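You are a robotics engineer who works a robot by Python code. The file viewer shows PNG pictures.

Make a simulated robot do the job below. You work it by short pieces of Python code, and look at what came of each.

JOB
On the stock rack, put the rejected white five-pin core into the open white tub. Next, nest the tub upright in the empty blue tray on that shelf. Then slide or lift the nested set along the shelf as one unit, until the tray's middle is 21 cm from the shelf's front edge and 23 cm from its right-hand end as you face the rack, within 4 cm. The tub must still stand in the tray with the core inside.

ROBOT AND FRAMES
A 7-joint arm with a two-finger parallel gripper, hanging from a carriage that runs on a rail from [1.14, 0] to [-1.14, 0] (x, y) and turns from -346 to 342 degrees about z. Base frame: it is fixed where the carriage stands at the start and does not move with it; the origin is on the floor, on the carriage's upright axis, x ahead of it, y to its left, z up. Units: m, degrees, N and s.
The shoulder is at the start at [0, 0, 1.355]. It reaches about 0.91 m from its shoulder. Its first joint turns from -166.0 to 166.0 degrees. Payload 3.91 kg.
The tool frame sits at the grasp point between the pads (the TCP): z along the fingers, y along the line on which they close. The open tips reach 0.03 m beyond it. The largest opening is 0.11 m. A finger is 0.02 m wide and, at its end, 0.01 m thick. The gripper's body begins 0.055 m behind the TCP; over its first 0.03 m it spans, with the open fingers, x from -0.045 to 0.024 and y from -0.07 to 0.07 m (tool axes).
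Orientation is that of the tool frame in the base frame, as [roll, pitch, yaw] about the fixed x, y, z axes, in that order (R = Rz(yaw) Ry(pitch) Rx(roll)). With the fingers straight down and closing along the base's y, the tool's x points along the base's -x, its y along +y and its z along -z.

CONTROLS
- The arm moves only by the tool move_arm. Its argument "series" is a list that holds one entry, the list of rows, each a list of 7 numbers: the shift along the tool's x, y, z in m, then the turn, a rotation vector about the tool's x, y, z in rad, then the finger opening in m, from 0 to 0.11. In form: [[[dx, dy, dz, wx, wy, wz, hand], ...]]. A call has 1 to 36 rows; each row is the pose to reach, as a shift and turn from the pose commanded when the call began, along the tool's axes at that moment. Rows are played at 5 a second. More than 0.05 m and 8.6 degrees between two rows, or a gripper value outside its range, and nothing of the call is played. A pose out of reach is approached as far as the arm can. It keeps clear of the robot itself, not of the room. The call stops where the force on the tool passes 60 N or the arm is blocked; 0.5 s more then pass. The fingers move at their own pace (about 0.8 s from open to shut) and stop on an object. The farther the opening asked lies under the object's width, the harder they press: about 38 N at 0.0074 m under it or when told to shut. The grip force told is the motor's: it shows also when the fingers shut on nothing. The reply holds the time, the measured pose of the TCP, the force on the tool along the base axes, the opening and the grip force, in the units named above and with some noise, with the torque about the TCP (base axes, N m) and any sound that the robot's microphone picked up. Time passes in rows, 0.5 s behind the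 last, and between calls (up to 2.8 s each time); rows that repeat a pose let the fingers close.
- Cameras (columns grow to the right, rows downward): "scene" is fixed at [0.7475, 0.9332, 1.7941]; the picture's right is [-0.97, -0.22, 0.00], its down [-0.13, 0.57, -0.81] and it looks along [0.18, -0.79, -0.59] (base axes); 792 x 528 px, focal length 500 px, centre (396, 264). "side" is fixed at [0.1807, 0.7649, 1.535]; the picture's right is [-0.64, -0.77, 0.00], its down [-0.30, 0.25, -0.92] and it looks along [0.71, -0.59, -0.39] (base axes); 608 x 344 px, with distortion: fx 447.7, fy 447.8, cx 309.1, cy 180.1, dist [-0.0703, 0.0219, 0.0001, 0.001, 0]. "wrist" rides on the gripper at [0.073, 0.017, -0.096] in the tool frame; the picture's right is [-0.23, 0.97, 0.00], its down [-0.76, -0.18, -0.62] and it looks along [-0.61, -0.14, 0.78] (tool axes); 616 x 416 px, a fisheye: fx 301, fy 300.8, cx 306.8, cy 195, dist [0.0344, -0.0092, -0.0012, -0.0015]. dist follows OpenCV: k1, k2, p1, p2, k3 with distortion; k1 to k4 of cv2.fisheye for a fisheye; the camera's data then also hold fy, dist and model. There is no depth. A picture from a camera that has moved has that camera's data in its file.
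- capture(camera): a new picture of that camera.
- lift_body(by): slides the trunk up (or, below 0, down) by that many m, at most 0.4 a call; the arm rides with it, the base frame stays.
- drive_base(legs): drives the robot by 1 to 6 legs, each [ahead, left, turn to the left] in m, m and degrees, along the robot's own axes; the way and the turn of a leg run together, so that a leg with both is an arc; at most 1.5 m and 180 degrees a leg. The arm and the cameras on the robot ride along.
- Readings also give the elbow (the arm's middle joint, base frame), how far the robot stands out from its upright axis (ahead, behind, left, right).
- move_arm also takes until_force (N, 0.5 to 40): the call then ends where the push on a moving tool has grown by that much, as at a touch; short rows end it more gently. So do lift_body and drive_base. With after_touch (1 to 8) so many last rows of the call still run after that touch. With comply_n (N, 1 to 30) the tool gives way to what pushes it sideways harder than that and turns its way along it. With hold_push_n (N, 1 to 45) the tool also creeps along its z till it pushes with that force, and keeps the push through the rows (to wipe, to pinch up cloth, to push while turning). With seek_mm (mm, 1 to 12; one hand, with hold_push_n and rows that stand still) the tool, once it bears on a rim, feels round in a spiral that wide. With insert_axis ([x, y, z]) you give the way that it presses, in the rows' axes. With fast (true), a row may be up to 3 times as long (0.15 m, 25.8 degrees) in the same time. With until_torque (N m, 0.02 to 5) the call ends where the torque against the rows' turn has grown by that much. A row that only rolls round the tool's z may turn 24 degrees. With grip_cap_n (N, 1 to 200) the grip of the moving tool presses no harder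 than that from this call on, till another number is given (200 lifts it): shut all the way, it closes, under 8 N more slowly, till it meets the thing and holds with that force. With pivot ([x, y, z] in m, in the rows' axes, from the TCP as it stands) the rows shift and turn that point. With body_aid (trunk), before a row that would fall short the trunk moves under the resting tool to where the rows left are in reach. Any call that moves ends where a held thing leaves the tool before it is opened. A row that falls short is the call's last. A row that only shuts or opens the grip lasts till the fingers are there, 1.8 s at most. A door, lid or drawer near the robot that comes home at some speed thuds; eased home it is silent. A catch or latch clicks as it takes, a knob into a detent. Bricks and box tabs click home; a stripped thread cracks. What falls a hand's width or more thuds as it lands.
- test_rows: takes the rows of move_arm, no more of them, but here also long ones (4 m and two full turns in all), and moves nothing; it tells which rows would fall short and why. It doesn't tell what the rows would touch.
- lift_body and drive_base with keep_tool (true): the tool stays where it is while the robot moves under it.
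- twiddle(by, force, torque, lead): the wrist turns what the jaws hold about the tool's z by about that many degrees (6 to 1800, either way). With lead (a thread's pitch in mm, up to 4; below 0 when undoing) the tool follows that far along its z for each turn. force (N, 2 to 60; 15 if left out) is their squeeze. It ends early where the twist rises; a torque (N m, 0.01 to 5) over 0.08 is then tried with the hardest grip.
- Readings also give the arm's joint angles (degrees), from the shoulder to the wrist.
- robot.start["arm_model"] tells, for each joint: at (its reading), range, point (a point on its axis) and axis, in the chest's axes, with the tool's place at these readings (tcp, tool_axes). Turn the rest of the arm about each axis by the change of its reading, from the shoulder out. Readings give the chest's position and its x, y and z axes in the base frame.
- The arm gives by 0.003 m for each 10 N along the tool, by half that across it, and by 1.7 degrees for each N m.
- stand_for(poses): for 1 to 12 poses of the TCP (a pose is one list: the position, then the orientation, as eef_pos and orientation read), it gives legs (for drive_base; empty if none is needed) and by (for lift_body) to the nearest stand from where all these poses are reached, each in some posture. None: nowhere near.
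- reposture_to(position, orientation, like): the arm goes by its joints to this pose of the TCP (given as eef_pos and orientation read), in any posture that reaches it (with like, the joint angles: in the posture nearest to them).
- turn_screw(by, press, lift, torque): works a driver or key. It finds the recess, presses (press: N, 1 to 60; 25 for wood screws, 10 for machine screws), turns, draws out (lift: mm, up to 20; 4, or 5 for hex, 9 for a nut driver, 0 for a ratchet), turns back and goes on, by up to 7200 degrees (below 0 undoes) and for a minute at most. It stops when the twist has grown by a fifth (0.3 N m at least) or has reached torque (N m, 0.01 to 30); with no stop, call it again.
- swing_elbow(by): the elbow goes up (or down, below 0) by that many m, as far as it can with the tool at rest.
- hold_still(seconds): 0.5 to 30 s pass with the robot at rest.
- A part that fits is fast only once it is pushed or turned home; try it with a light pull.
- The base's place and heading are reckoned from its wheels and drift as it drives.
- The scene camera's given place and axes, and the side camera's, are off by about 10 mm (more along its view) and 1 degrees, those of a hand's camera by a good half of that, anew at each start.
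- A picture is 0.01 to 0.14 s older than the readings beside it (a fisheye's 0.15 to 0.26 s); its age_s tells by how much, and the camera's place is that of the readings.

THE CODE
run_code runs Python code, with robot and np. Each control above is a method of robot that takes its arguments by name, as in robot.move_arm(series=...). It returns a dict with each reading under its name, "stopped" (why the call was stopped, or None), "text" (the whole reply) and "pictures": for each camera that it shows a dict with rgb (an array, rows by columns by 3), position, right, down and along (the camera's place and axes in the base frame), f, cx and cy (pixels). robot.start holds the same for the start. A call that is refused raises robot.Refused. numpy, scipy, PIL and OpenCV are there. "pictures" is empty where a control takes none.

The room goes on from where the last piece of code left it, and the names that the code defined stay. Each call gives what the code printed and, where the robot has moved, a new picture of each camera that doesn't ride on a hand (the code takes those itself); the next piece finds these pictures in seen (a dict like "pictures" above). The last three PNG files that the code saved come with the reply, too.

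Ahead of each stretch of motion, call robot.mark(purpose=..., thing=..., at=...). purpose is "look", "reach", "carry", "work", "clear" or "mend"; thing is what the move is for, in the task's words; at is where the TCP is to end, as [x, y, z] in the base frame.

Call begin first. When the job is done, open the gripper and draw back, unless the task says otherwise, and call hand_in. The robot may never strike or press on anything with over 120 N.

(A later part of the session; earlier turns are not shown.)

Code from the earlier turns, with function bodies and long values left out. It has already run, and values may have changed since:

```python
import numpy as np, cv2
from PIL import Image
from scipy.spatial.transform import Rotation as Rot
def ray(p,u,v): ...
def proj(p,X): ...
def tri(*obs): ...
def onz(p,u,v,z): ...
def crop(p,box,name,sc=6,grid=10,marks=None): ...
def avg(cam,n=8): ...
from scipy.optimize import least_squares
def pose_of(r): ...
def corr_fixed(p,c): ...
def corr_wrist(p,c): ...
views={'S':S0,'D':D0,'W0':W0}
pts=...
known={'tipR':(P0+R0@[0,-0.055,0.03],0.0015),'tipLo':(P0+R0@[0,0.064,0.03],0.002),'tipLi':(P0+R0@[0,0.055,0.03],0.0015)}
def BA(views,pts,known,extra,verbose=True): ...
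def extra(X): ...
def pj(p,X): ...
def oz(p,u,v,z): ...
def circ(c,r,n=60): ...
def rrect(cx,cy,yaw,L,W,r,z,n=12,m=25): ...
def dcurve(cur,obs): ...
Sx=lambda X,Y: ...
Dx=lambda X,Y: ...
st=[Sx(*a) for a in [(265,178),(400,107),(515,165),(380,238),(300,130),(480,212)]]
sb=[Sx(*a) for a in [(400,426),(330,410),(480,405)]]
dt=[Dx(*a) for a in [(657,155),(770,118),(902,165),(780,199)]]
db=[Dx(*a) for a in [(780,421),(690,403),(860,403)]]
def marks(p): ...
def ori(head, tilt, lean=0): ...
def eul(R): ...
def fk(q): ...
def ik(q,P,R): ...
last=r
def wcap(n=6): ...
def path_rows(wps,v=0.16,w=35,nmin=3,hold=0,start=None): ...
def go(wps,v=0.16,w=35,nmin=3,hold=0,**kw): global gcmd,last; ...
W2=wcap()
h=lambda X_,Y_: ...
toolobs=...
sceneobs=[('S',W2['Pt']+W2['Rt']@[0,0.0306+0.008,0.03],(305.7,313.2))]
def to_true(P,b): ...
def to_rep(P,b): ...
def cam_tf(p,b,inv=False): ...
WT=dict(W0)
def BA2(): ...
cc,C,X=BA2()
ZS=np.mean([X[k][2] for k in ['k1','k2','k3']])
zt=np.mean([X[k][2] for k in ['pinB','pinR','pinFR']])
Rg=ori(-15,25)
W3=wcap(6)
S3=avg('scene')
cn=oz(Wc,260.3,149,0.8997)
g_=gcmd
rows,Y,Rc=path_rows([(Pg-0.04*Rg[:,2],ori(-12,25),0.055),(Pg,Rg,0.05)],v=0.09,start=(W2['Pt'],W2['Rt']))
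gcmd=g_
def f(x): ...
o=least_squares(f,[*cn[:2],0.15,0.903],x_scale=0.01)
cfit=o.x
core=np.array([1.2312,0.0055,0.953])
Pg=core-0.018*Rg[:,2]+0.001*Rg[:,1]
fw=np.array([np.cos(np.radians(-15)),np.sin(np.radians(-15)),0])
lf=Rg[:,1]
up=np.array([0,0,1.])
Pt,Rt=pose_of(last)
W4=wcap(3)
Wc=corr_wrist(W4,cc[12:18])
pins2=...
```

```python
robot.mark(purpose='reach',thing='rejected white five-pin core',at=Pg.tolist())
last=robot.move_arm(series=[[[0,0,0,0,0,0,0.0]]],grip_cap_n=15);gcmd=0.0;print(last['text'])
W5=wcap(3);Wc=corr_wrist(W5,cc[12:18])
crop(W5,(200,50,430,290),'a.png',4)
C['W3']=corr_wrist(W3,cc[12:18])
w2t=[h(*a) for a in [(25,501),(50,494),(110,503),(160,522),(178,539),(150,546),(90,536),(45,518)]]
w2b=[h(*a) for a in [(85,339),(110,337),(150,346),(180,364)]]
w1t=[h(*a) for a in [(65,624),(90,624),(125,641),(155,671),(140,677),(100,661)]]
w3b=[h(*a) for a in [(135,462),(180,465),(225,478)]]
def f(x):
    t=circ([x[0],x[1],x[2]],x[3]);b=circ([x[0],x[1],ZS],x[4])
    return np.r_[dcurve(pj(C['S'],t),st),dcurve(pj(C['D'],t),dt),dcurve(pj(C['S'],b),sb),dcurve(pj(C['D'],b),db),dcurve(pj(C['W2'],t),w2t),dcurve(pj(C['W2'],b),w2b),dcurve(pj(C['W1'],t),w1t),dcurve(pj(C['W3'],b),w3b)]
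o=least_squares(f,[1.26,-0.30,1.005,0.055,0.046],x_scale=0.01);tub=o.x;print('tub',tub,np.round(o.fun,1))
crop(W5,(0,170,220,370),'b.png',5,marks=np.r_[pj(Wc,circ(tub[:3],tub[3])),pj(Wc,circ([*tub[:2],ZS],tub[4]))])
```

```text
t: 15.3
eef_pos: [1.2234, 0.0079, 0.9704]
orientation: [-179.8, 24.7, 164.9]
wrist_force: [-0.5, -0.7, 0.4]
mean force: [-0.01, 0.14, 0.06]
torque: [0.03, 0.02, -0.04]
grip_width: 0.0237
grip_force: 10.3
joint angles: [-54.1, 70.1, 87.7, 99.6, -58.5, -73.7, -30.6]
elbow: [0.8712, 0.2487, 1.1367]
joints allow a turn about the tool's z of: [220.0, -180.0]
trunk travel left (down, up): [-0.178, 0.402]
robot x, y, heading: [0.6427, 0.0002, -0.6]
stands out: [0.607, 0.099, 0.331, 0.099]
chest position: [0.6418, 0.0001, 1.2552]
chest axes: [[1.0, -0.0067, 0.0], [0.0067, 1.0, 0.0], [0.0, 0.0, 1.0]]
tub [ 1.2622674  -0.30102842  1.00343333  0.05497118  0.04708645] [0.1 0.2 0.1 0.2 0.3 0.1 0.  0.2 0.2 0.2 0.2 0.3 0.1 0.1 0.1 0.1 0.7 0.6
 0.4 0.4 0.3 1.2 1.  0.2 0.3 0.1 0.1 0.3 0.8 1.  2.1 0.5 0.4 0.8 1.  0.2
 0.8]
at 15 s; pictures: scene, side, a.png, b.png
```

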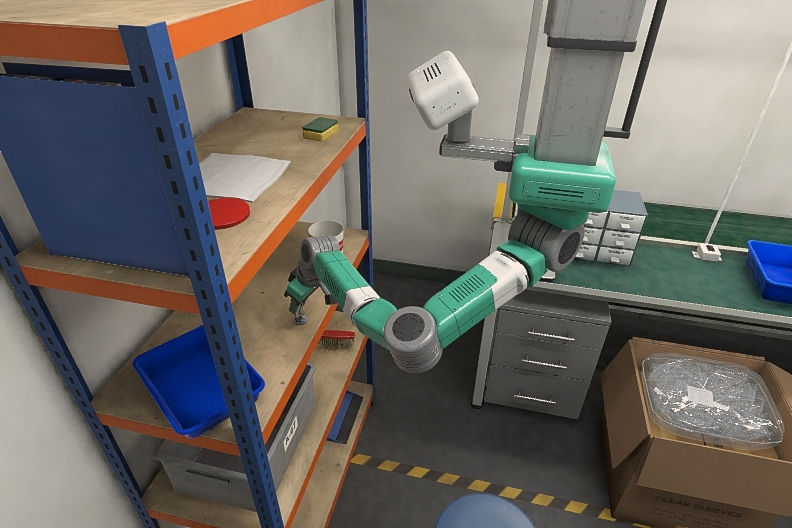

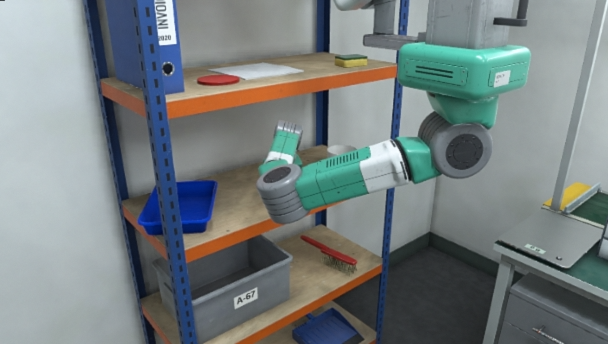

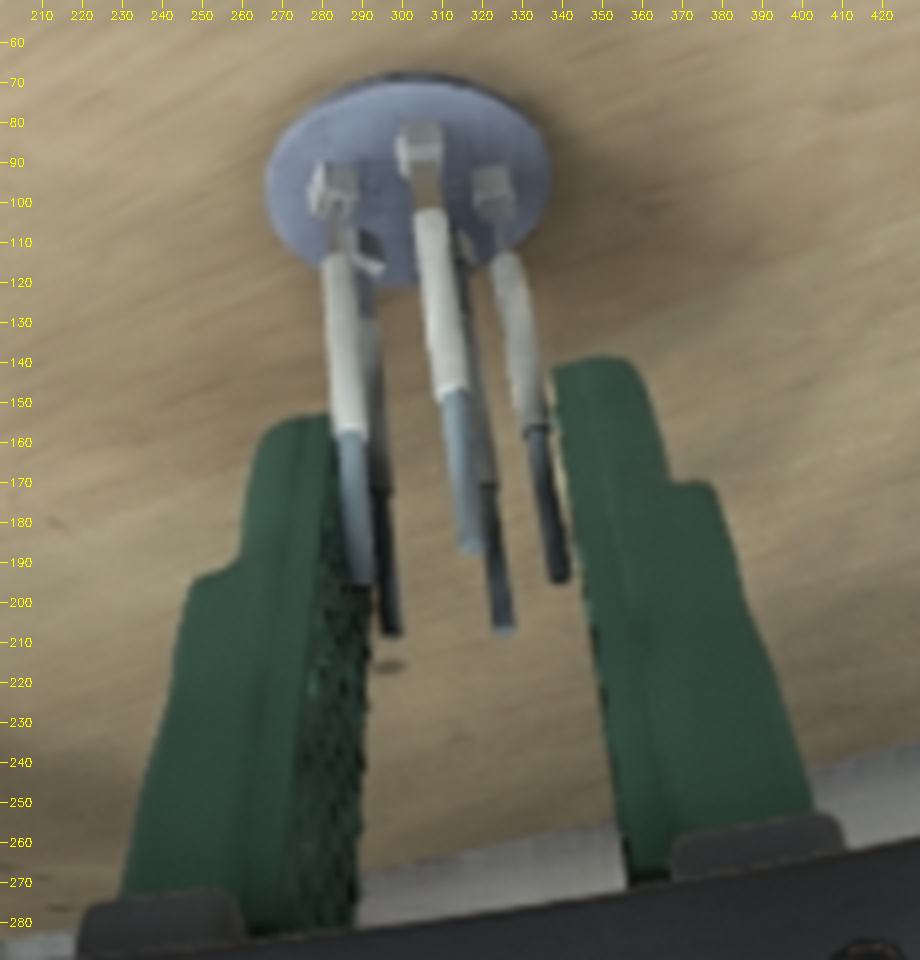

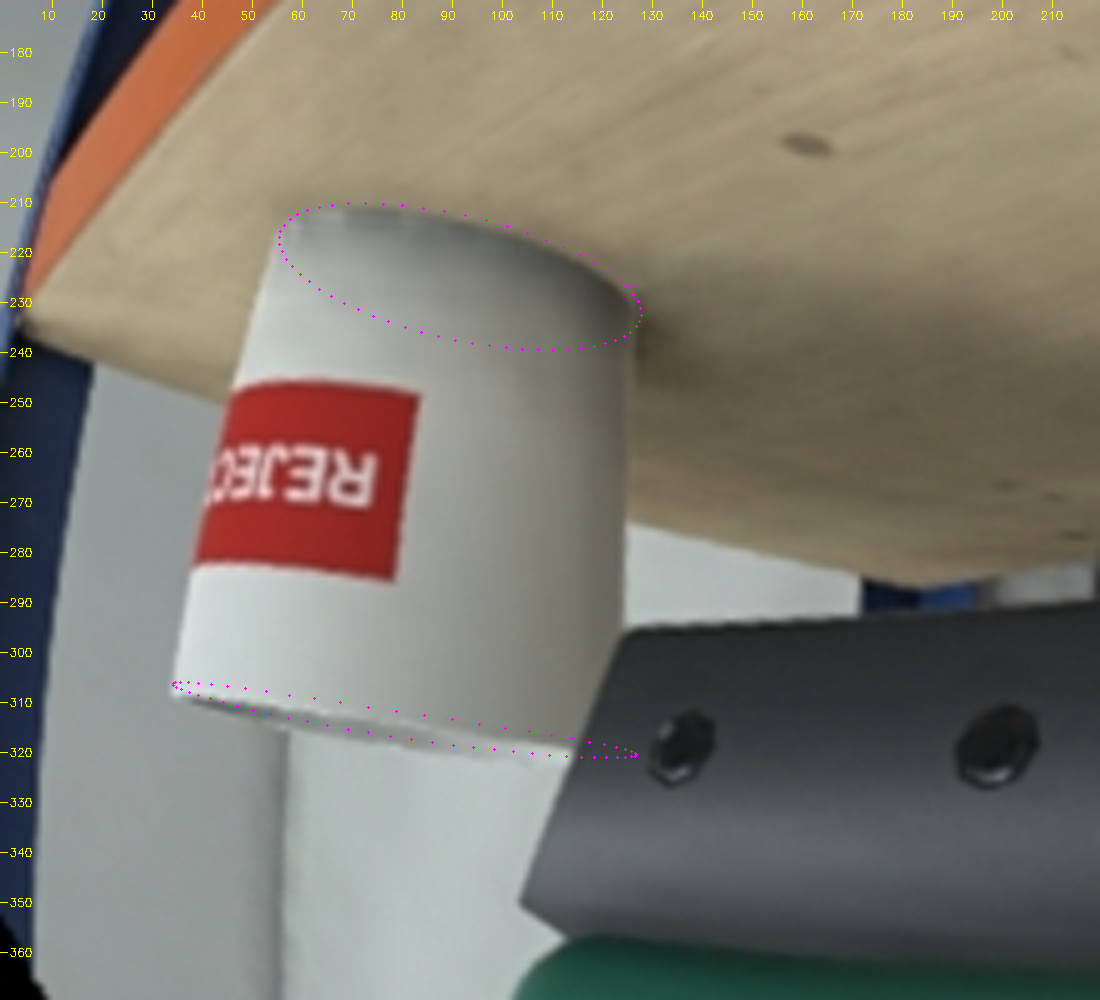

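```python
Pt,Rt=pose_of(last)
disc_t=Rt.T@(np.array([1.2308,0.004,ZS])-Pt);print('disc in tool',disc_t)
disc_ring=(circ([1.2308,0.004,ZS],0.02,16)-Pt)@Rt
boxes={'upper':([1.169,-0.502,1.256],[1.59,0.40,1.296]),'postL':([1.166,0.36,0],[1.21,0.402,2]),'postR':([1.17,-0.503,0],[1.215,-0.459,2])}
def dbox(P,b): return np.linalg.norm(np.maximum(0,np.maximum(np.array(b[0])-P,P-np.array(b[1]))),axis=-1)
def boxpts(xr,yr,zr,n=5): return np.array([[a,b,c] for a in np.linspace(*xr,n) for b in np.linspace(*yr,2*n) for c in np.linspace(*zr,n)])
body=np.r_[boxpts((-.024,.024),(-.07,.07),(-.11,-.055)),boxpts((-.047,-.024),(-.025,.025),(-.11,-.065)),boxpts((.06,.105),(-.005,.04),(-.125,-.08))]
def clear(wps,v=0.16,w=35,more=None):
    rows,Y,Rc=path_rows(wps,v,w)
    for y in Y:
        R=Rc@Rot.from_rotvec(y[3:6]).as_matrix();P=y[:3];wr=P-0.205*R[:,2];B=P+body@R.T
        print(np.round(P,3),'wrist',{k:round(float(dbox(wr,b)),3) for k,b in boxes.items()},'body',round(min(dbox(B,b).min() for b in boxes.values()),3),more(P,R) if more else '')
    print(robot.test_rows(series=[rows])['text'])
tubc=np.array([1.262,-0.301,1.006])
rim=circ(tubc,0.0545,90)
def dmin(A,B): return round(float(np.linalg.norm(A[:,None]-B[None],axis=2).min()),3)
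Ro=ori(-15,45)
Po=np.r_[tubc[:2],1.028]-0.003*fw-Ro@disc_t
wps=[(Pt+[-0.002,-0.008,0.03],ori(-15,27),0),([1.222,-0.17,1.09],ori(-15,43),0),(Po,Ro,0)]
clear(wps,more=lambda P,R:(dmin(P+disc_ring@R.T,rim),dmin(P+body@R.T,rim)))
Pin=np.r_[tubc[:2],ZS+0.003]+0.006*fw-Rg@disc_t
robot.mark(purpose='carry',thing='rejected white five-pin core',at=Pin.tolist())
go(wps)
W6=wcap(4);Wc=corr_wrist(W6,cc[12:18])
crop(W6,(100,0,520,290),'a.png',3,20,marks=np.r_[pj(Wc,rim),pj(Wc,W6['Pt']+disc_ring@W6['Rt'].T)])
```

```text
disc in tool [ 0.02322219 -0.00159319  0.07002351]
[1.223 0.007 0.977] wrist {'upper': 0.098, 'postL': 0.331, 'postR': 0.49} body 0.16 (0.253, 0.196)
[1.222 0.002 0.995] wrist {'upper': 0.086, 'postL': 0.336, 'postR': 0.486} body 0.142 (0.242, 0.196)
[ 1.221 -0.01   1.015] wrist {'upper': 0.075, 'postL': 0.347, 'postR': 0.476} body 0.121 (0.222, 0.192)
[ 1.221 -0.031  1.035] wrist {'upper': 0.07, 'postL': 0.366, 'postR': 0.459} body 0.103 (0.196, 0.184)
[ 1.222 -0.057  1.052] wrist {'upper': 0.07, 'postL': 0.391, 'postR': 0.437} body 0.086 (0.166, 0.174)
[ 1.222 -0.086  1.068] wrist {'upper': 0.073, 'postL': 0.419, 'postR': 0.411} body 0.073 (0.133, 0.164)
[ 1.222 -0.118  1.08 ] wrist {'upper': 0.078, 'postL': 0.449, 'postR': 0.383} body 0.062 (0.101, 0.153)
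[ 1.222 -0.149  1.087] wrist {'upper': 0.082, 'postL': 0.479, 'postR': 0.355} body 0.056 (0.071, 0.142)
[ 1.222 -0.177  1.09 ] wrist {'upper': 0.084, 'postL': 0.507, 'postR': 0.329} body 0.053 (0.045, 0.133)
[ 1.223 -0.206  1.092] wrist {'upper': 0.085, 'postL': 0.535, 'postR': 0.302} body 0.052 (0.023, 0.126)
[ 1.224 -0.235  1.093] wrist {'upper': 0.085, 'postL': 0.564, 'postR': 0.274} body 0.052 (0.016, 0.122)
[ 1.226 -0.266  1.094] wrist {'upper': 0.084, 'postL': 0.594, 'postR': 0.246} body 0.051 (0.02, 0.119)
[ 1.227 -0.284  1.094] wrist {'upper': 0.084, 'postL': 0.612, 'postR': 0.228} body 0.051 (0.032, 0.117)
[ 1.228 -0.29   1.094] wrist {'upper': 0.083, 'postL': 0.618, 'postR': 0.222} body 0.051 (0.036, 0.116)
every row is in reach
t: 18.5
eef_pos: [1.2273, -0.2912, 1.0963]
orientation: [-179.7, 45.1, 165.3]
wrist_force: [-0.6, -0.6, -0.1]
torque: [0.01, 0.01, 0.0]
grip_width: 0.0232
grip_force: 14.2
joint angles: [-18.4, 77.0, 80.4, 98.8, -38.4, -80.2, -63.3]
elbow: [0.9837, 0.0722, 1.1813]
joints allow a turn about the tool's z of: [190.0, -240.0]
trunk travel left (down, up): [-0.178, 0.402]
robot x, y, heading: [0.6427, 0.0002, -0.6]
stands out: [0.62, 0.094, 0.142, 0.335]
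chest position: [0.6419, -0.0, 1.2554]
chest axes: [[1.0, -0.0067, 0.0], [0.0067, 1.0, -0.0001], [0.0, 0.0001, 1.0]]
at 18 s; pictures: scene, side, a.png
```

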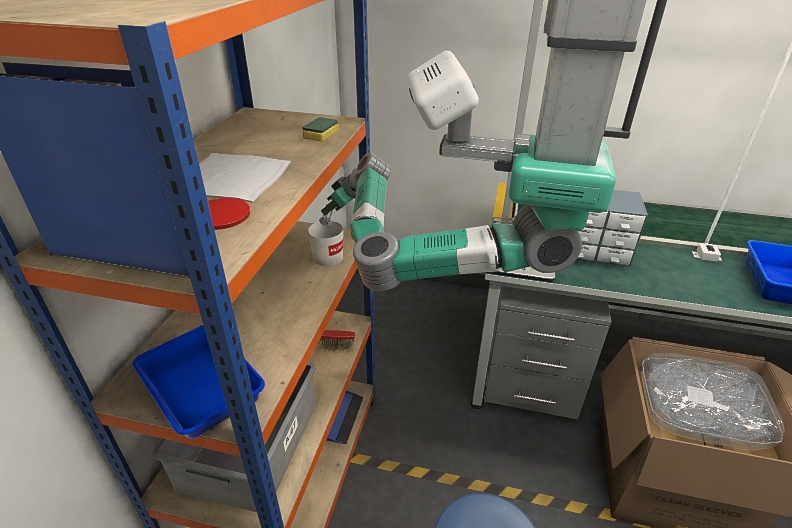

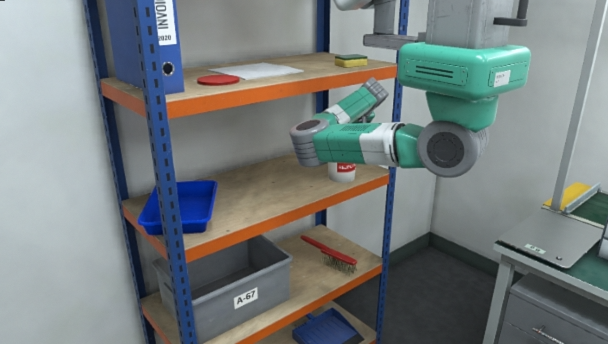

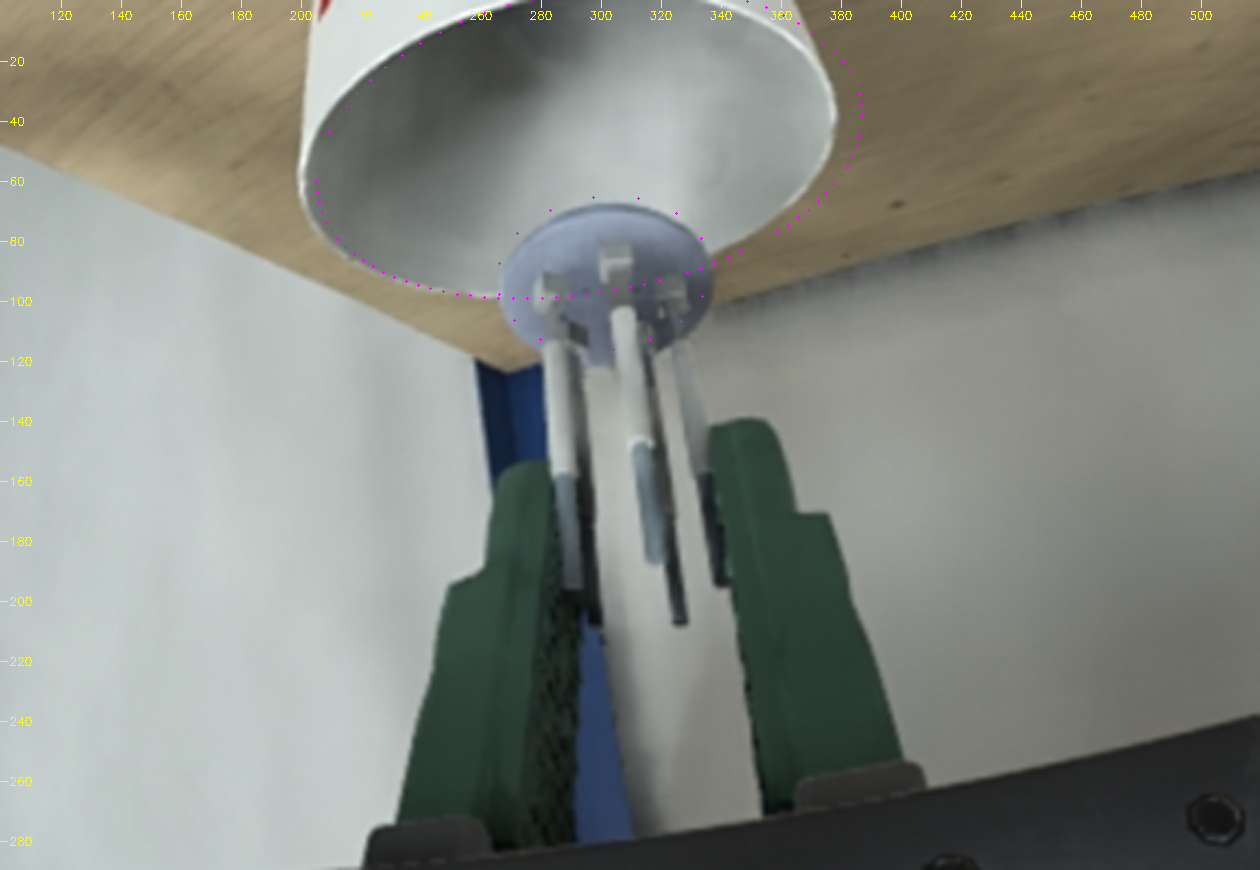

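```python
C['W6']=Wc;C['W5']=corr_wrist(W5,cc[12:18])
g6=lambda a,b:(100+a/3-.5,b/3-.5)
w6t=[g6(*a) for a in [(298,185),(312,225),(350,260),(420,289),(490,298),(730,245),(790,205),(828,155),(838,110),(815,55),(760,14)]]
w5t=[(34,309),(70,316.5),(100,321)]
def f(x):
    t=circ([x[0],x[1],x[2]],x[3],120);b=circ([x[0],x[1],ZS],x[4])
    return np.r_[dcurve(pj(C['S'],t),st),dcurve(pj(C['D'],t),dt),dcurve(pj(C['S'],b),sb),dcurve(pj(C['D'],b),db),dcurve(pj(C['W2'],t),w2t),dcurve(pj(C['W2'],b),w2b),dcurve(pj(C['W3'],b),w3b),dcurve(pj(C['W6'],t),w6t),dcurve(pj(C['W5'],t),w5t)]
o=least_squares(f,[1.26,-0.305,1.005,0.054,0.046],x_scale=0.01);tub=o.x;print('tub',tub,np.round(o.fun,1))
tubc=tub[:3].copy();rim=circ(tubc,tub[3],90)
assert np.linalg.norm(tubc-[1.262,-0.304,1.005])<0.005
def discpose(z,f_,tilt):
    R=ori(-15,tilt);return (np.r_[tubc[:2],z]+f_*fw-0.0015*lf-R@disc_t,R,0)
wps=[discpose(0.975,0.003,39),discpose(0.935,0.006,29),discpose(0.912,0.006,24.7)]
clear(wps,v=0.09,more=lambda P,R:(dmin(P+disc_ring@R.T,rim),dmin(P+body@R.T,rim)))
go(wps,v=0.09)
if not last['stopped']:
    go([discpose(0.897,0.006,24.7)],v=0.012,until_force=2.0)
W7=wcap(3);S7=avg('scene',4)
Image.fromarray(W7['rgb']).resize((1232,832),Image.LANCZOS).save('w.png')
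crop(S7,(290,170,390,280),'b.png',9)
Pt,Rt=pose_of(last);print('disc',Pt+Rt@disc_t)
```

```text
tub [ 1.26278706 -0.30557561  1.00325528  0.05494819  0.05001911] [0.4 0.5 0.2 1.  0.1 0.6 0.8 0.1 0.9 0.1 0.  0.1 0.2 0.1 0.4 0.6 1.7 0.2
 1.1 0.5 1.  1.  0.6 0.4 0.7 0.2 0.6 0.3 0.6 0.1 0.4 0.3 0.  0.3 0.3 0.5
 0.4 0.5 0.9 0.5 0.1 0.4 2.  0.9 1.3]
[ 1.228 -0.292  1.093] wrist {'upper': 0.083, 'postL': 0.619, 'postR': 0.221} body 0.052 (0.036, 0.118)
[ 1.23  -0.293  1.084] wrist {'upper': 0.082, 'postL': 0.621, 'postR': 0.218} body 0.06 (0.034, 0.11)
[ 1.233 -0.296  1.069] wrist {'upper': 0.079, 'postL': 0.623, 'postR': 0.212} body 0.074 (0.035, 0.096)
[ 1.237 -0.298  1.055] wrist {'upper': 0.076, 'postL': 0.626, 'postR': 0.205} body 0.087 (0.036, 0.082)
[ 1.242 -0.3    1.04 ] wrist {'upper': 0.074, 'postL': 0.629, 'postR': 0.198} body 0.095 (0.042, 0.068)
[ 1.248 -0.302  1.026] wrist {'upper': 0.069, 'postL': 0.632, 'postR': 0.19} body 0.093 (0.054, 0.056)
[ 1.254 -0.303  1.012] wrist {'upper': 0.068, 'postL': 0.637, 'postR': 0.183} body 0.091 (0.068, 0.044)
[ 1.258 -0.304  0.997] wrist {'upper': 0.076, 'postL': 0.64, 'postR': 0.179} body 0.091 (0.083, 0.032)
[ 1.26  -0.305  0.988] wrist {'upper': 0.082, 'postL': 0.642, 'postR': 0.177} body 0.091 (0.093, 0.025)
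[ 1.261 -0.305  0.985] wrist {'upper': 0.084, 'postL': 0.643, 'postR': 0.176} body 0.091 (0.096, 0.022)
every row is in reach
t: 20.7
eef_pos: [1.2623, -0.3046, 0.9828]
orientation: [179.9, 24.8, 165.1]
wrist_force: [0.4, -1.0, -0.4]
torque: [0.03, 0.04, 0.03]
grip_width: 0.0232
grip_force: 14.7
joint angles: [-7.6, 73.0, 79.8, 71.5, -52.3, -77.3, -48.7]
elbow: [0.9851, 0.0031, 1.1593]
joints allow a turn about the tool's z of: [230.0, -160.0]
trunk travel left (down, up): [-0.178, 0.402]
robot x, y, heading: [0.6427, 0.0002, -0.6]
stands out: [0.647, 0.094, 0.116, 0.353]
chest position: [0.6417, -0.0016, 1.2551]
chest axes: [[1.0, -0.0068, 0.0001], [0.0068, 1.0, -0.0002], [-0.0001, 0.0002, 1.0]]
t: 22.7
eef_pos: [1.2594, -0.3042, 0.9742]
orientation: [179.8, 24.8, 165.1]
wrist_force: [-0.1, -0.6, -0.4]
torque: [0.0, 0.01, 0.01]
grip_width: 0.0232
grip_force: 14.6
joint angles: [-7.5, 72.2, 80.1, 71.3, -51.4, -76.7, -48.8]
elbow: [0.9845, 0.0034, 1.1556]
joints allow a turn about the tool's z of: [230.0, -160.0]
trunk travel left (down, up): [-0.178, 0.402]
robot x, y, heading: [0.6427, 0.0002, -0.6]
stands out: [0.646, 0.094, 0.116, 0.354]
chest position: [0.6416, -0.0014, 1.2551]
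chest axes: [[1.0, -0.0068, 0.0], [0.0068, 1.0, 0.0], [0.0, 0.0, 1.0]]
stopped in row 8: the force on the tool changed by as much as was asked; the commanded pose now lies on the row's line, as far along as the tool got
disc [ 1.26706742 -0.30763583  0.90088897]
at 23 s; pictures: scene, side, w.png, b.png
```

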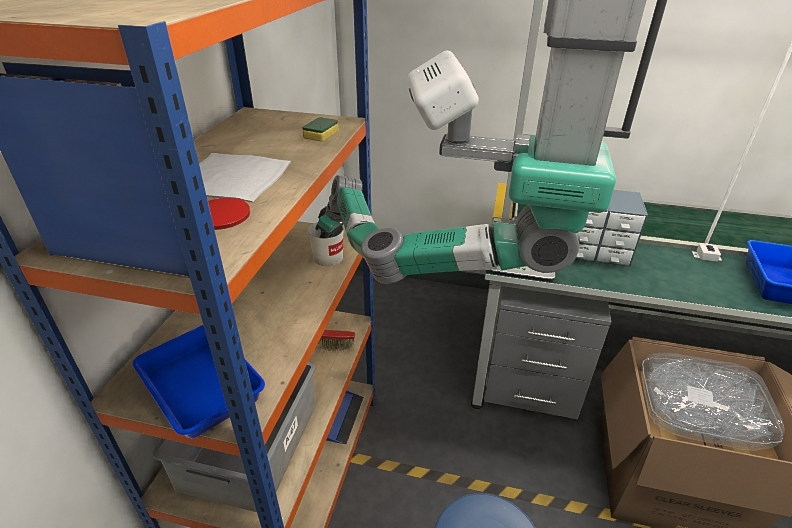

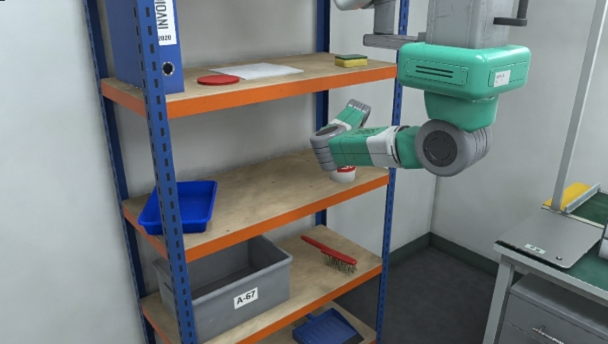

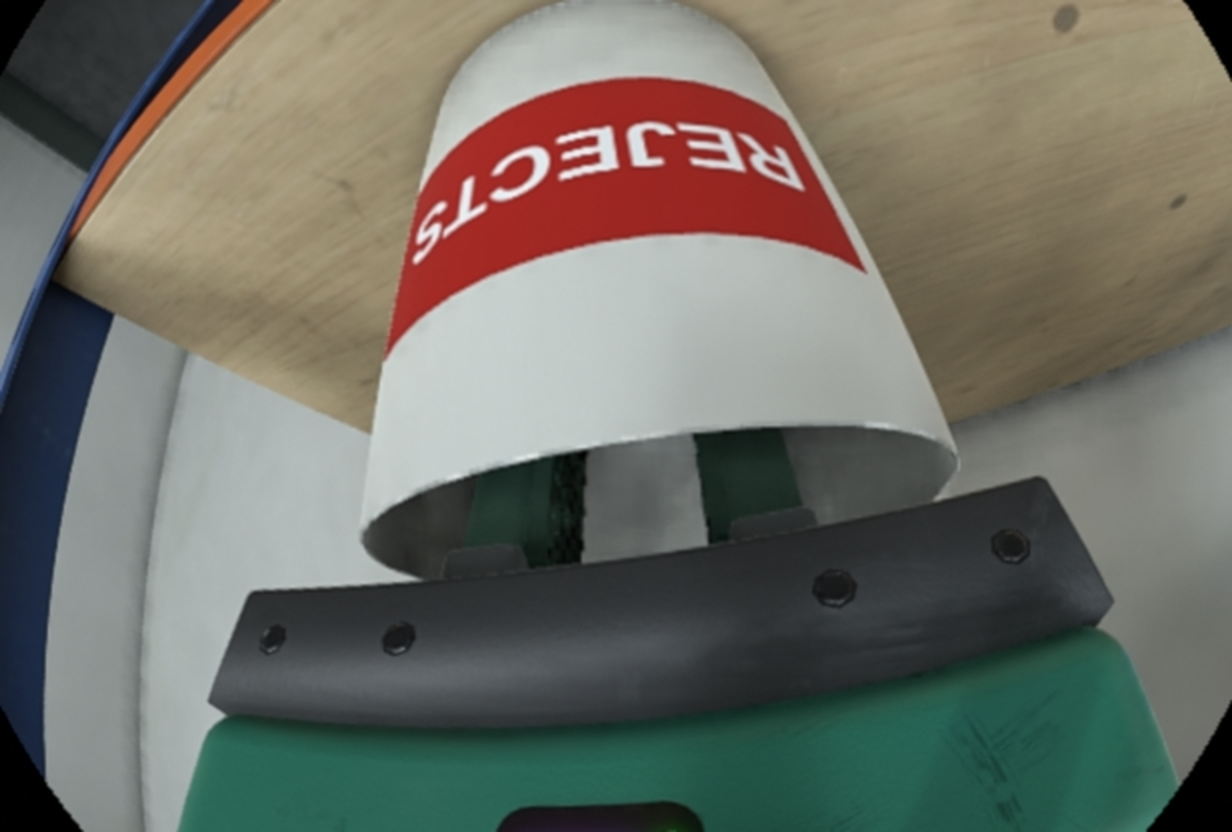

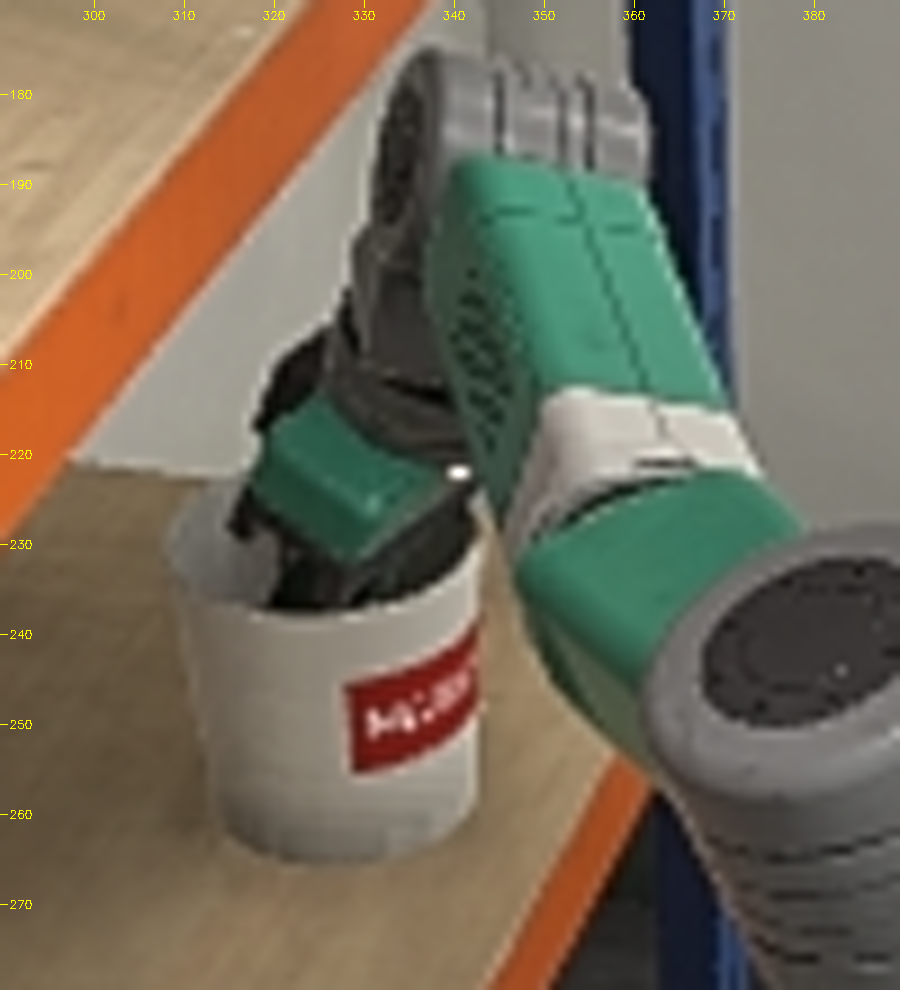

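```python
C['W7']=corr_wrist(W7,cc[12:18])
w7t=[h(*a) for a in [(360,538),(385,566),(415,578),(400,500),(470,473),(600,443),(700,428),(800,423),(900,429),(945,446),(960,465),(945,490)]]
w7b=[h(*a) for a in [(460,62),(490,33),(530,10),(710,13),(740,38)]]
def f(x):
    t=circ([x[0],x[1],x[2]],x[3],120);b=circ([x[0],x[1],x[5]],x[4])
    return np.r_[dcurve(pj(C['W6'],t),w6t),dcurve(pj(C['W7'],t),w7t),dcurve(pj(C['W7'],b),w7b),(x[5]-ZS)/0.001]
o=least_squares(f,[1.26,-0.305,1.005,0.054,0.046,ZS],x_scale=0.01);tub=o.x;print('tub',tub,np.round(o.fun,1),'slope',np.degrees(np.arctan((tub[3]-tub[4])/(tub[2]-tub[5]))))
print('k1',oz(C['W7'],*h(1066,19),ZS),X['k1'],'k3',oz(C['W7'],*h(1178,202),ZS))
print('right edge',[oz(C['W7'],*h(*a),ZS) for a in [(55,281),(115,313),(250,377),(368,433)]],'FR',oz(C['W7'],*h(72,238),ZS))
print('right edge W6',[oz(C['W6'],*g6(*a),ZS) for a in [(0,146),(250,262),(505,373)]])
Wc=C['W7']
crop(W7,(150,0,520,310),'a.png',3,20,marks=np.r_[pj(Wc,circ(tub[:3],tub[3])),pj(Wc,circ([*tub[:2],tub[5]],tub[4]))])
```

```text
tub [ 1.26595332 -0.30442935  1.00062981  0.05678772  0.05385154  0.89627075] [ 2.4  2.5  1.9  1.9  1.7  0.8  1.9  3.9  5.2  5.2  4.4  2.6  1.1  0.2
  2.   1.1  0.1  1.4  1.2  2.   2.6  4.9  2.4  1.8  0.2  1.5  1.6  1.5
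 -0.8] slope 1.6116120904631468
k1 [ 1.26715189 -0.16535505  0.89708471] [ 1.27002501 -0.16276303  0.89719216] k3 [ 1.38068053 -0.08711518  0.89708471]
right edge [array([ 1.17774951, -0.49159531,  0.89708471]), array([ 1.20650796, -0.49134993,  0.89708471]), array([ 1.27462379, -0.48868695,  0.89708471]), array([ 1.35022532, -0.49060846,  0.89708471])] FR [ 1.17414524 -0.45995256  0.89708471]
right edge W6 [array([ 1.2390274 , -0.50133279,  0.89708471]), array([ 1.37187735, -0.50738309,  0.89708471]), array([ 1.58653109, -0.50298672,  0.89708471])]
at 23 s; pictures: a.png
```

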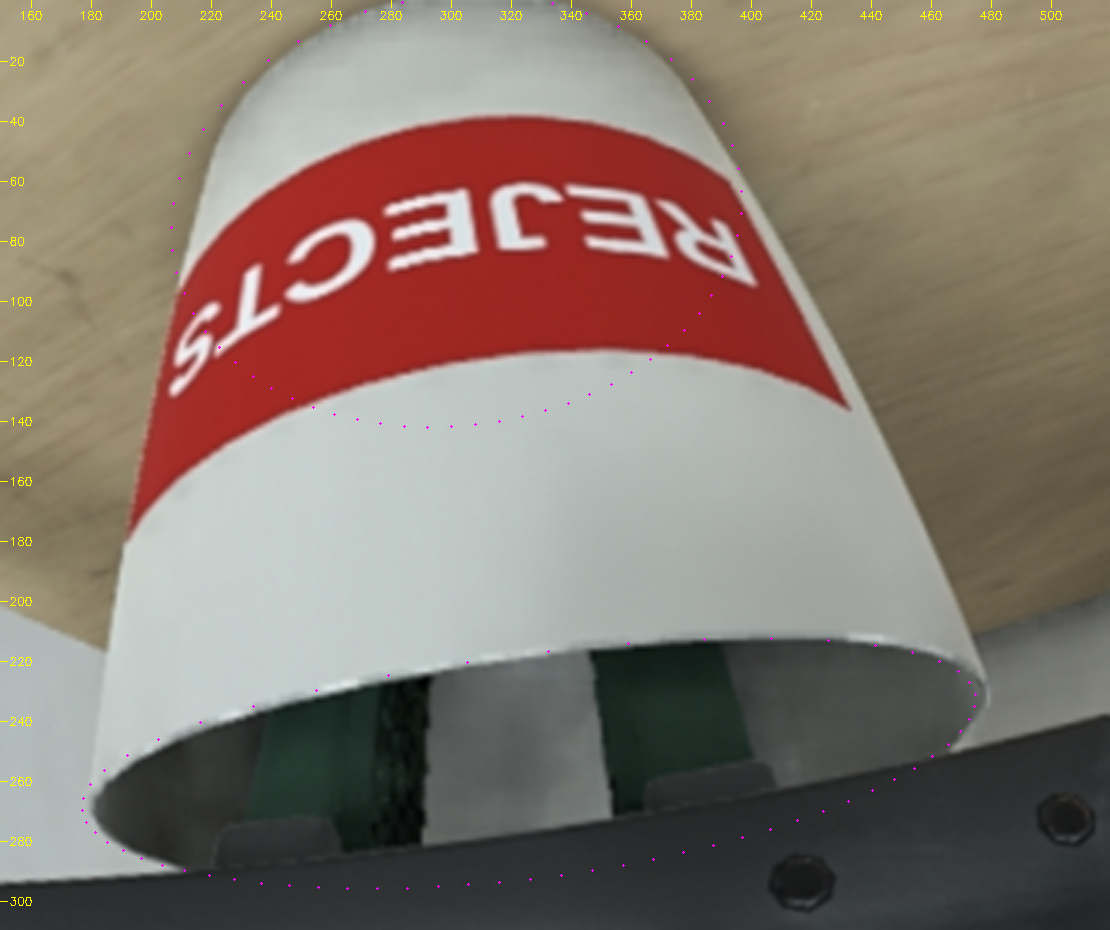

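```python
print([np.round(robot.capture(camera='wrist')['pictures']['wrist']['position'],4).tolist() for _ in range(3)])
views.update(W3=W3,W5=W5,W6=W6,W7=W7)
g5=lambda a,b:(a/5-.5,170+b/5-.5)
pts['k1'].update(W3=h(306,443),W5=g5(807,144),W7=h(1066,19))
pts['k3'].update(W3=None);pts['k3'].pop('W3');pts['k3']['W5']=(296.5,216.3)
pts['k4']={'D':(307.3,159.9),'W7':h(1178,202),'W6':g6(897,204),'W5':g5(1008,485)}
pts['label'].update(W3=h(169,593),W5=g5(395,583),W7=h(867,274))
pts['label2'].update(W3=h(175,527),W5=g5(420,393),W7=h(787,120))
pts['FR'].update(W7=h(72,238),W3=h(29,484))
pts['lk'].update(W3=h(251,187))
pts['BRc']={'D':(322,144.2),'W6':g6(505,373),'W2':h(245,522)}
pts['FRc']={'W7':h(55,281),'W5':g5(17,320)}
curves_t={'S':st,'D':dt,'W1':w1t,'W2':w2t,'W5':w5t,'W6':w6t,'W7':w7t};curves_b={'S':sb,'D':db,'W2':w2b,'W3':w3b,'W7':w7b}
wv=['W1','W2','W3','W5','W6','W7']
def dcurve(cur,obs):
    a=cur;d=np.roll(cur,-1,0)-a;o=np.array(obs,float)[:,None]
    t=np.clip(((o-a)*d).sum(2)/np.maximum((d*d).sum(1),1e-12),0,1)
    return np.linalg.norm(a+t[...,None]*d-o,axis=2).min(1)
def BA3():
    names=list(pts);b0=cc[18:21]
    X0=[to_true(X[n],b0) if n in X else tri(*[(views[v],*uv) for v,uv in pts[n].items()])[0] for n in names]
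    NV=26+6*len(wv)
    def cams(x):
        o={}
        for v,p in views.items():
            if v[0]=='W':
                q=corr_wrist(p,x[12:18])
                if v!='W0':
                    i=26+6*wv.index(v);q=corr_fixed(cam_tf(q,x[18:21]),x[i:i+6])
                o[v]=q
            else: o[v]=corr_fixed(p,x[0:6] if v[0]=='S' else x[6:12])
        return o
    def f(x):
        C=cams(x);X=dict(zip(names,x[NV:].reshape(-1,3)));r=[]
        for v in views:
            ns=[n for n in names if v in pts[n]]
            if ns: r+=list(((pj(C[v],np.array([X[n] for n in ns]))-np.array([pts[n][v] for n in ns]))/(0.7 if v[0]=='W' else 0.5)).ravel())
        wt=corr_wrist(WT,x[12:18])
        r+=list((pj(wt,np.array([P for v,P,uv in toolobs]))-np.array([uv for v,P,uv in toolobs])).ravel()/1.5)
        for v,P,uv in sceneobs: r+=list((pj(C[v],to_true(P,x[18:21]))[0]-uv)/0.6)
        t=circ(x[21:24],x[24],90);b=circ([x[21],x[22],X['k1'][2]],x[25],90)
        for v,ob in curves_t.items(): r+=list(dcurve(pj(C[v],t),ob)/0.8)
        for v,ob in curves_b.items(): r+=list(dcurve(pj(C[v],b),ob)/1.0)
        r+=list(x[0:3]/0.008)+list(x[3:6]/0.012)+list(x[6:9]/0.008)+list(x[9:12]/0.012)+list(x[12:15]/0.004)+list(x[15:18]/0.007)+list(x[18:21]/[0.006,0.002,0.006])
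        r+=list((x[26:NV].reshape(-1,6)/([0.001]*3+[0.002]*3)).ravel())
        for n,(P,sd) in known.items(): r+=list((X[n]-P)/sd)
        r+=[(X[k][2]-X['k1'][2])/0.0005 for k in ['k2','k3','k4','BRc','FRc']]
        return np.array(r+extra(X))
    o=least_squares(f,np.r_[cc,[1.261,-0.302,1.004,0.054,0.046],np.zeros(6*len(wv)),np.ravel(X0)],loss='soft_l1',x_scale=0.01,max_nfev=40)
    C=cams(o.x);XX=dict(zip(names,o.x[NV:].reshape(-1,3)));b=o.x[18:21]
    print('cost',o.cost,'base',b[:2],np.degrees(b[2]))
    for i,n in enumerate('SDW'): print(n,np.round(o.x[6*i:6*i+3]*1000,1),np.round(np.degrees(o.x[6*i+3:6*i+6]),2))
    for i,v in enumerate(wv): print(v,np.round(o.x[26+6*i:29+6*i]*1000,1),np.round(np.degrees(o.x[29+6*i:32+6*i]),2))
    for n in ['k1','k2','k3','k4','FR','FL','BL','BRc','FRc','uBR','uFRb','uFLb','label','label2']:
        print(n,np.round(to_rep(XX[n],b),4),{v:np.round(pj(C[v],XX[n])[0]-uv,1).tolist() for v,uv in pts[n].items()})
    t=circ(o.x[21:24],o.x[24],90)
    for v,ob in curves_t.items(): print(v,np.round(dcurve(pj(C[v],t),ob),1))
    return o.x[:21],{v:cam_tf(p,b,True) for v,p in C.items()},{n:to_rep(P,b) for n,P in XX.items()},np.r_[to_rep(o.x[21:24],b),o.x[24:26]]
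cc3,C3,X3,tub3=BA3();print(tub3)
```

```text
[[1.1623, -0.2606, 1.0292], [1.1623, -0.2606, 1.0292], [1.1623, -0.2606, 1.0292]]
cost 453.89379369015734 base [-1.83438302e-03  8.76606812e-06] 0.04724218837400184
S [-5.3  9.  11.8] [-0.95  0.23  0.6 ]
D [ 3.9 -3.8 -2.7] [ 0.26  0.24 -0.24]
W [ 6.1 -2.   0.9] [ 0.05 -0.13  0.28]
W1 [0.1 0.1 0.8] [-0.04 -0.04  0.03]
W2 [-0.2 -1.   0.1] [ 0.01  0.06 -0.03]
W3 [0.3 0.2 0.2] [-0.07 -0.03  0.01]
W5 [-0.2 -0.2 -0.9] [ 0.02  0.03 -0.  ]
W6 [-0.3  2.6 -0.4] [0.07 0.04 0.15]
W7 [ 0.2 -0.5  0.9] [ 0.02 -0.07 -0.12]
k1 [ 1.2688 -0.1644  0.8972] {'S': [0.1, -0.2], 'D': [0.3, 0.1], 'W2': [-0.4, 0.3], 'W3': [0.4, 0.4], 'W5': [0.1, 0.6], 'W7': [0.2, -0.3]}
k2 [1.1868 0.2197 0.8972] {'S': [-0.1, -0.2], 'D': [0.1, 0.2], 'W1': [0.3, 0.4], 'W2': [-0.1, -0.3]}
k3 [ 1.3849 -0.0842  0.8971] {'S': [0.2, -0.2], 'D': [0.1, 0.1], 'W5': [0.2, 0.2]}
k4 [ 1.3386 -0.1808  0.905 ] {'D': [-5.3, 17.0], 'W7': [-78.2, 1.1], 'W6': [36.2, -95.5], 'W5': [-0.2, -34.7]}
FR [ 1.1737 -0.4637  0.8954] {'S': [-0.1, -0.6], 'D': [-0.1, 0.0], 'W1': [-0.6, 0.7], 'W7': [0.2, -0.3], 'W3': [-1.2, 2.5]}
FL [1.17   0.3611 0.8973] {'S': [-0.2, 1.0], 'D': [0.3, -0.4], 'W1': [-0.2, -0.1]}
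BL [1.5523 0.3966 0.8968] {'S': [0.0, -0.2], 'D': [-0.2, 0.1]}
BRc [ 1.5835 -0.4971  0.8972] {'D': [0.1, -0.1], 'W6': [0.1, 0.2], 'W2': [0.0, -0.5]}
FRc [ 1.1769 -0.4931  0.8971] {'W7': [-0.1, -0.2], 'W5': [0.0, 2.2]}
uBR [ 1.591  -0.5026  1.2946] {'S': [0.0, -0.1], 'D': [-0.1, 0.1]}
uFRb [ 1.1729 -0.4635  1.2557] {'S': [-0.2, -0.0], 'D': [0.2, 0.0]}
uFLb [1.1701 0.3612 1.2561] {'S': [-0.0, 0.2], 'D': [0.2, -0.2]}
label [ 1.2369 -0.2539  0.9766] {'S': [-0.2, -0.2], 'D': [0.1, -0.4], 'W1': [0.1, 0.2], 'W2': [-0.0, -0.2], 'W3': [-0.2, -0.3], 'W5': [-0.2, -0.5], 'W7': [0.1, 0.1]}
label2 [ 1.2378 -0.256   0.9373] {'S': [-0.1, 0.1], 'D': [-0.1, -0.3], 'W1': [0.4, -0.4], 'W2': [0.1, 0.7], 'W3': [0.1, -0.0], 'W5': [-0.3, 0.0], 'W7': [-0.1, -0.1]}
S [0.2 0.3 0.1 0.3 0.5 0.1]
D [0.  0.2 0.  0.2]
W1 [0.5 0.6 1.7 0.4 0.1 1.2]
W2 [0.4 0.1 0.9 0.  0.5 0.8 0.6 0.1]
W5 [1.1 0.2 0.2]
W6 [0.3 0.  0.4 0.3 0.5 0.1 0.1 0.2 0.2 0.4 0.3]
W7 [0.2 0.7 0.2 0.4 0.1 0.2 0.9 0.1 0.4 1.5 0.4 0.1]
[ 1.26097882 -0.30183313  1.00339441  0.05443798  0.0488721 ]
at 23 s; pictures: none, as the robot has not moved
```

```python
pts['k3']['W7']=h(1178,202)
pts['k4']={'D':(307.3,159.9),'W6':g6(897,204),'W5':g5(1008,485)}
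cc,C,X,tub=BA3();print(tub)
tubc=tub[:3].copy();rim=circ(tubc,tub[3],90)
assert np.linalg.norm(tubc-[1.261,-0.302,1.0034])<0.003
Rr=ori(-15,52,4)
Pr=tubc-(tub[3]-0.0035)*lf-0.006*fw-0.001*up
Ppre=Pr+0.045*up-0.02*fw-0.003*lf
Pt,Rt=pose_of(last)
def fing(g): return np.array([[a,sg*(g/2+b),c] for a in(-.01,0,.01) for sg in(-1,1) for c in np.linspace(-.05,.03,17) for b in (0,0.01 if c>0.008 else 0.016)])
robot.mark(purpose='clear',thing='rejected white five-pin core',at=(Pt+0.07*up-0.022*fw).tolist())
last=robot.move_arm(series=[[[0,0,0,0,0,0,0.038]]]);gcmd=0.038;print(last['text'])
wps=[(Pt+0.03*up-0.005*fw,ori(-15,29),0.038),(Pt+0.072*up-0.022*fw-0.004*lf,ori(-15,43,1),0.038),(Ppre,Rr,0.038)]
clear(wps,v=0.09,more=lambda P,R:(dmin(P+fing(0.038)@R.T,rim),dmin(P+body@R.T,rim)))
robot.mark(purpose='reach',thing='open white tub',at=Pr.tolist())
go(wps,v=0.09)
W8=wcap(4);Wc=corr_wrist(W8,cc[12:18])
crop(W8,(150,0,616,310),'a.png',3,20,marks=pj(Wc,rim))
```

```text
cost 134.1346070135807 base [-0.00277408  0.00038849] 0.07864558381087221
S [-5.7  8.4 11. ] [-0.95  0.26  0.62]
D [ 4.1 -3.9 -2.6] [ 0.26  0.28 -0.23]
W [ 6.1 -2.   0.9] [ 0.06 -0.08  0.27]
W1 [0.2 0.  0.8] [-0.04 -0.05  0.02]
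W2 [-0.2 -0.9  0.1] [ 0.01  0.05 -0.05]
W3 [0.2 0.2 0.2] [-0.07 -0.03  0.01]
W5 [-0.4 -0.1 -0.7] [0.03 0.02 0.02]
W6 [ 0.3  3.  -0.9] [0.02 0.07 0.03]
W7 [-0.2 -0.3  1.1] [ 0.07 -0.05 -0.02]
k1 [ 1.2684 -0.1639  0.8972] {'S': [0.1, -0.2], 'D': [0.3, 0.1], 'W2': [-0.2, 0.2], 'W3': [0.4, 0.3], 'W5': [-0.0, 0.3], 'W7': [0.2, -0.2]}
k2 [1.1866 0.2196 0.8972] {'S': [-0.1, -0.1], 'D': [0.1, 0.2], 'W1': [0.3, 0.4], 'W2': [-0.1, -0.3]}
k3 [ 1.3847 -0.0841  0.897 ] {'S': [0.1, -0.2], 'D': [0.0, 0.1], 'W5': [0.1, 0.1], 'W7': [0.2, 0.1]}
k4 [ 1.4685 -0.3125  0.898 ] {'D': [-0.6, 0.6], 'W6': [-56.1, -2.7], 'W5': [0.9, -0.3]}
FR [ 1.1736 -0.4635  0.8953] {'S': [-0.1, -0.6], 'D': [-0.1, -0.0], 'W1': [-0.5, 0.6], 'W7': [0.2, -0.3], 'W3': [-1.1, 2.5]}
FL [1.1699 0.3609 0.8973] {'S': [-0.2, 1.1], 'D': [0.3, -0.3], 'W1': [-0.2, -0.1]}
BL [1.5516 0.3961 0.8968] {'S': [0.0, -0.2], 'D': [-0.2, 0.1]}
BRc [ 1.5821 -0.4968  0.8972] {'D': [0.2, -0.1], 'W6': [0.3, 0.3], 'W2': [-0.2, -0.5]}
FRc [ 1.1768 -0.4926  0.8971] {'W7': [-0.0, -0.2], 'W5': [0.0, 2.1]}
uBR [ 1.5902 -0.5019  1.2941] {'S': [0.1, -0.2], 'D': [-0.1, 0.1]}
uFRb [ 1.1729 -0.4632  1.2553] {'S': [-0.2, -0.0], 'D': [0.2, 0.1]}
uFLb [1.1701 0.361  1.2559] {'S': [-0.0, 0.2], 'D': [0.2, -0.2]}
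label [ 1.2367 -0.2536  0.9765] {'S': [-0.2, -0.2], 'D': [0.0, -0.4], 'W1': [0.2, 0.2], 'W2': [0.1, -0.2], 'W3': [-0.2, -0.3], 'W5': [-0.4, -0.7], 'W7': [0.1, 0.2]}
label2 [ 1.2374 -0.2556  0.9374] {'S': [-0.1, 0.1], 'D': [-0.2, -0.3], 'W1': [0.4, -0.4], 'W2': [0.1, 0.7], 'W3': [0.1, 0.0], 'W5': [-0.5, -0.2], 'W7': [-0.0, -0.0]}
S [0.4 0.3 0.1 0.4 0.5 0.1]
D [0.1 0.1 0.  0.1]
W1 [0.5 0.6 1.7 0.5 0.2 1.3]
W2 [0.4 0.1 1.  0.1 0.3 0.7 0.6 0.1]
W5 [1.  0.2 0.2]
W6 [0.3 0.  0.3 0.3 0.5 0.  0.1 0.4 0.1 0.1 0.1]
W7 [0.1 0.7 0.3 0.4 0.2 0.2 0.8 0.  0.3 1.1 0.9 0.4]
[ 1.26031774 -0.30139696  1.00347997  0.05413397  0.04863001]
t: 23.2
eef_pos: [1.2602, -0.304, 0.9728]
orientation: [179.8, 24.8, 165.1]
wrist_force: [0.0, 0.8, 0.1]
mean force: [0.03, -0.05, 0.21]
torque: [-0.02, 0.01, 0.02]
grip_width: 0.0384
grip_force: 0.0
joint angles: [-7.6, 72.1, 80.1, 71.6, -51.3, -76.8, -49.0]
elbow: [0.9848, 0.0087, 1.1541]
joints allow a turn about the tool's z of: [230.0, -160.0]
trunk travel left (down, up): [-0.178, 0.402]
robot x, y, heading: [0.6427, 0.0002, -0.6]
stands out: [0.647, 0.094, 0.116, 0.354]
chest position: [0.6417, -0.0014, 1.2551]
chest axes: [[1.0, -0.0067, 0.0], [0.0067, 1.0, 0.0], [0.0, 0.0, 1.0]]
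[ 1.26  -0.304  0.976] wrist {'upper': 0.094, 'postL': 0.642, 'postR': 0.177} body 0.091 (0.01, 0.012)
[ 1.258 -0.303  0.986] wrist {'upper': 0.086, 'postL': 0.64, 'postR': 0.179} body 0.091 (0.011, 0.021)
[ 1.255 -0.303  1.002] wrist {'upper': 0.075, 'postL': 0.638, 'postR': 0.182} body 0.091 (0.012, 0.035)
[ 1.25  -0.303  1.02 ] wrist {'upper': 0.069, 'postL': 0.635, 'postR': 0.187} body 0.091 (0.014, 0.05)
[ 1.243 -0.302  1.038] wrist {'upper': 0.075, 'postL': 0.633, 'postR': 0.195} body 0.092 (0.02, 0.065)
[ 1.237 -0.302  1.046] wrist {'upper': 0.091, 'postL': 0.632, 'postR': 0.203} body 0.093 (0.022, 0.071)
[ 1.231 -0.31   1.047] wrist {'upper': 0.108, 'postL': 0.641, 'postR': 0.202} body 0.086 (0.017, 0.07)
[ 1.226 -0.328  1.047] wrist {'upper': 0.124, 'postL': 0.661, 'postR': 0.192} body 0.067 (0.016, 0.069)
[ 1.222 -0.342  1.047] wrist {'upper': 0.132, 'postL': 0.676, 'postR': 0.184} body 0.054 (0.021, 0.069)
[ 1.221 -0.346  1.047] wrist {'upper': 0.134, 'postL': 0.681, 'postR': 0.181} body 0.049 (0.024, 0.069)
every row is in reach
t: 25.6
eef_pos: [1.2222, -0.3458, 1.0488]
orientation: [174.1, 51.7, 160.1]
wrist_force: [-0.8, -0.3, -0.3]
torque: [-0.01, 0.01, 0.01]
grip_width: 0.0384
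grip_force: 0.0
joint angles: [-10.9, 72.7, 85.5, 94.6, -23.8, -78.2, -68.3]
elbow: [0.9845, 0.0256, 1.1509]
joints allow a turn about the tool's z of: [210.0, -150.0]
trunk travel left (down, up): [-0.178, 0.402]
robot x, y, heading: [0.6427, 0.0002, -0.6]
stands out: [0.617, 0.094, 0.116, 0.392]
chest position: [0.6417, -0.0015, 1.2549]
chest axes: [[1.0, -0.0067, 0.0001], [0.0067, 1.0, -0.0002], [0.0, 0.0002, 1.0]]
at 26 s; pictures: scene, side, a.png
```

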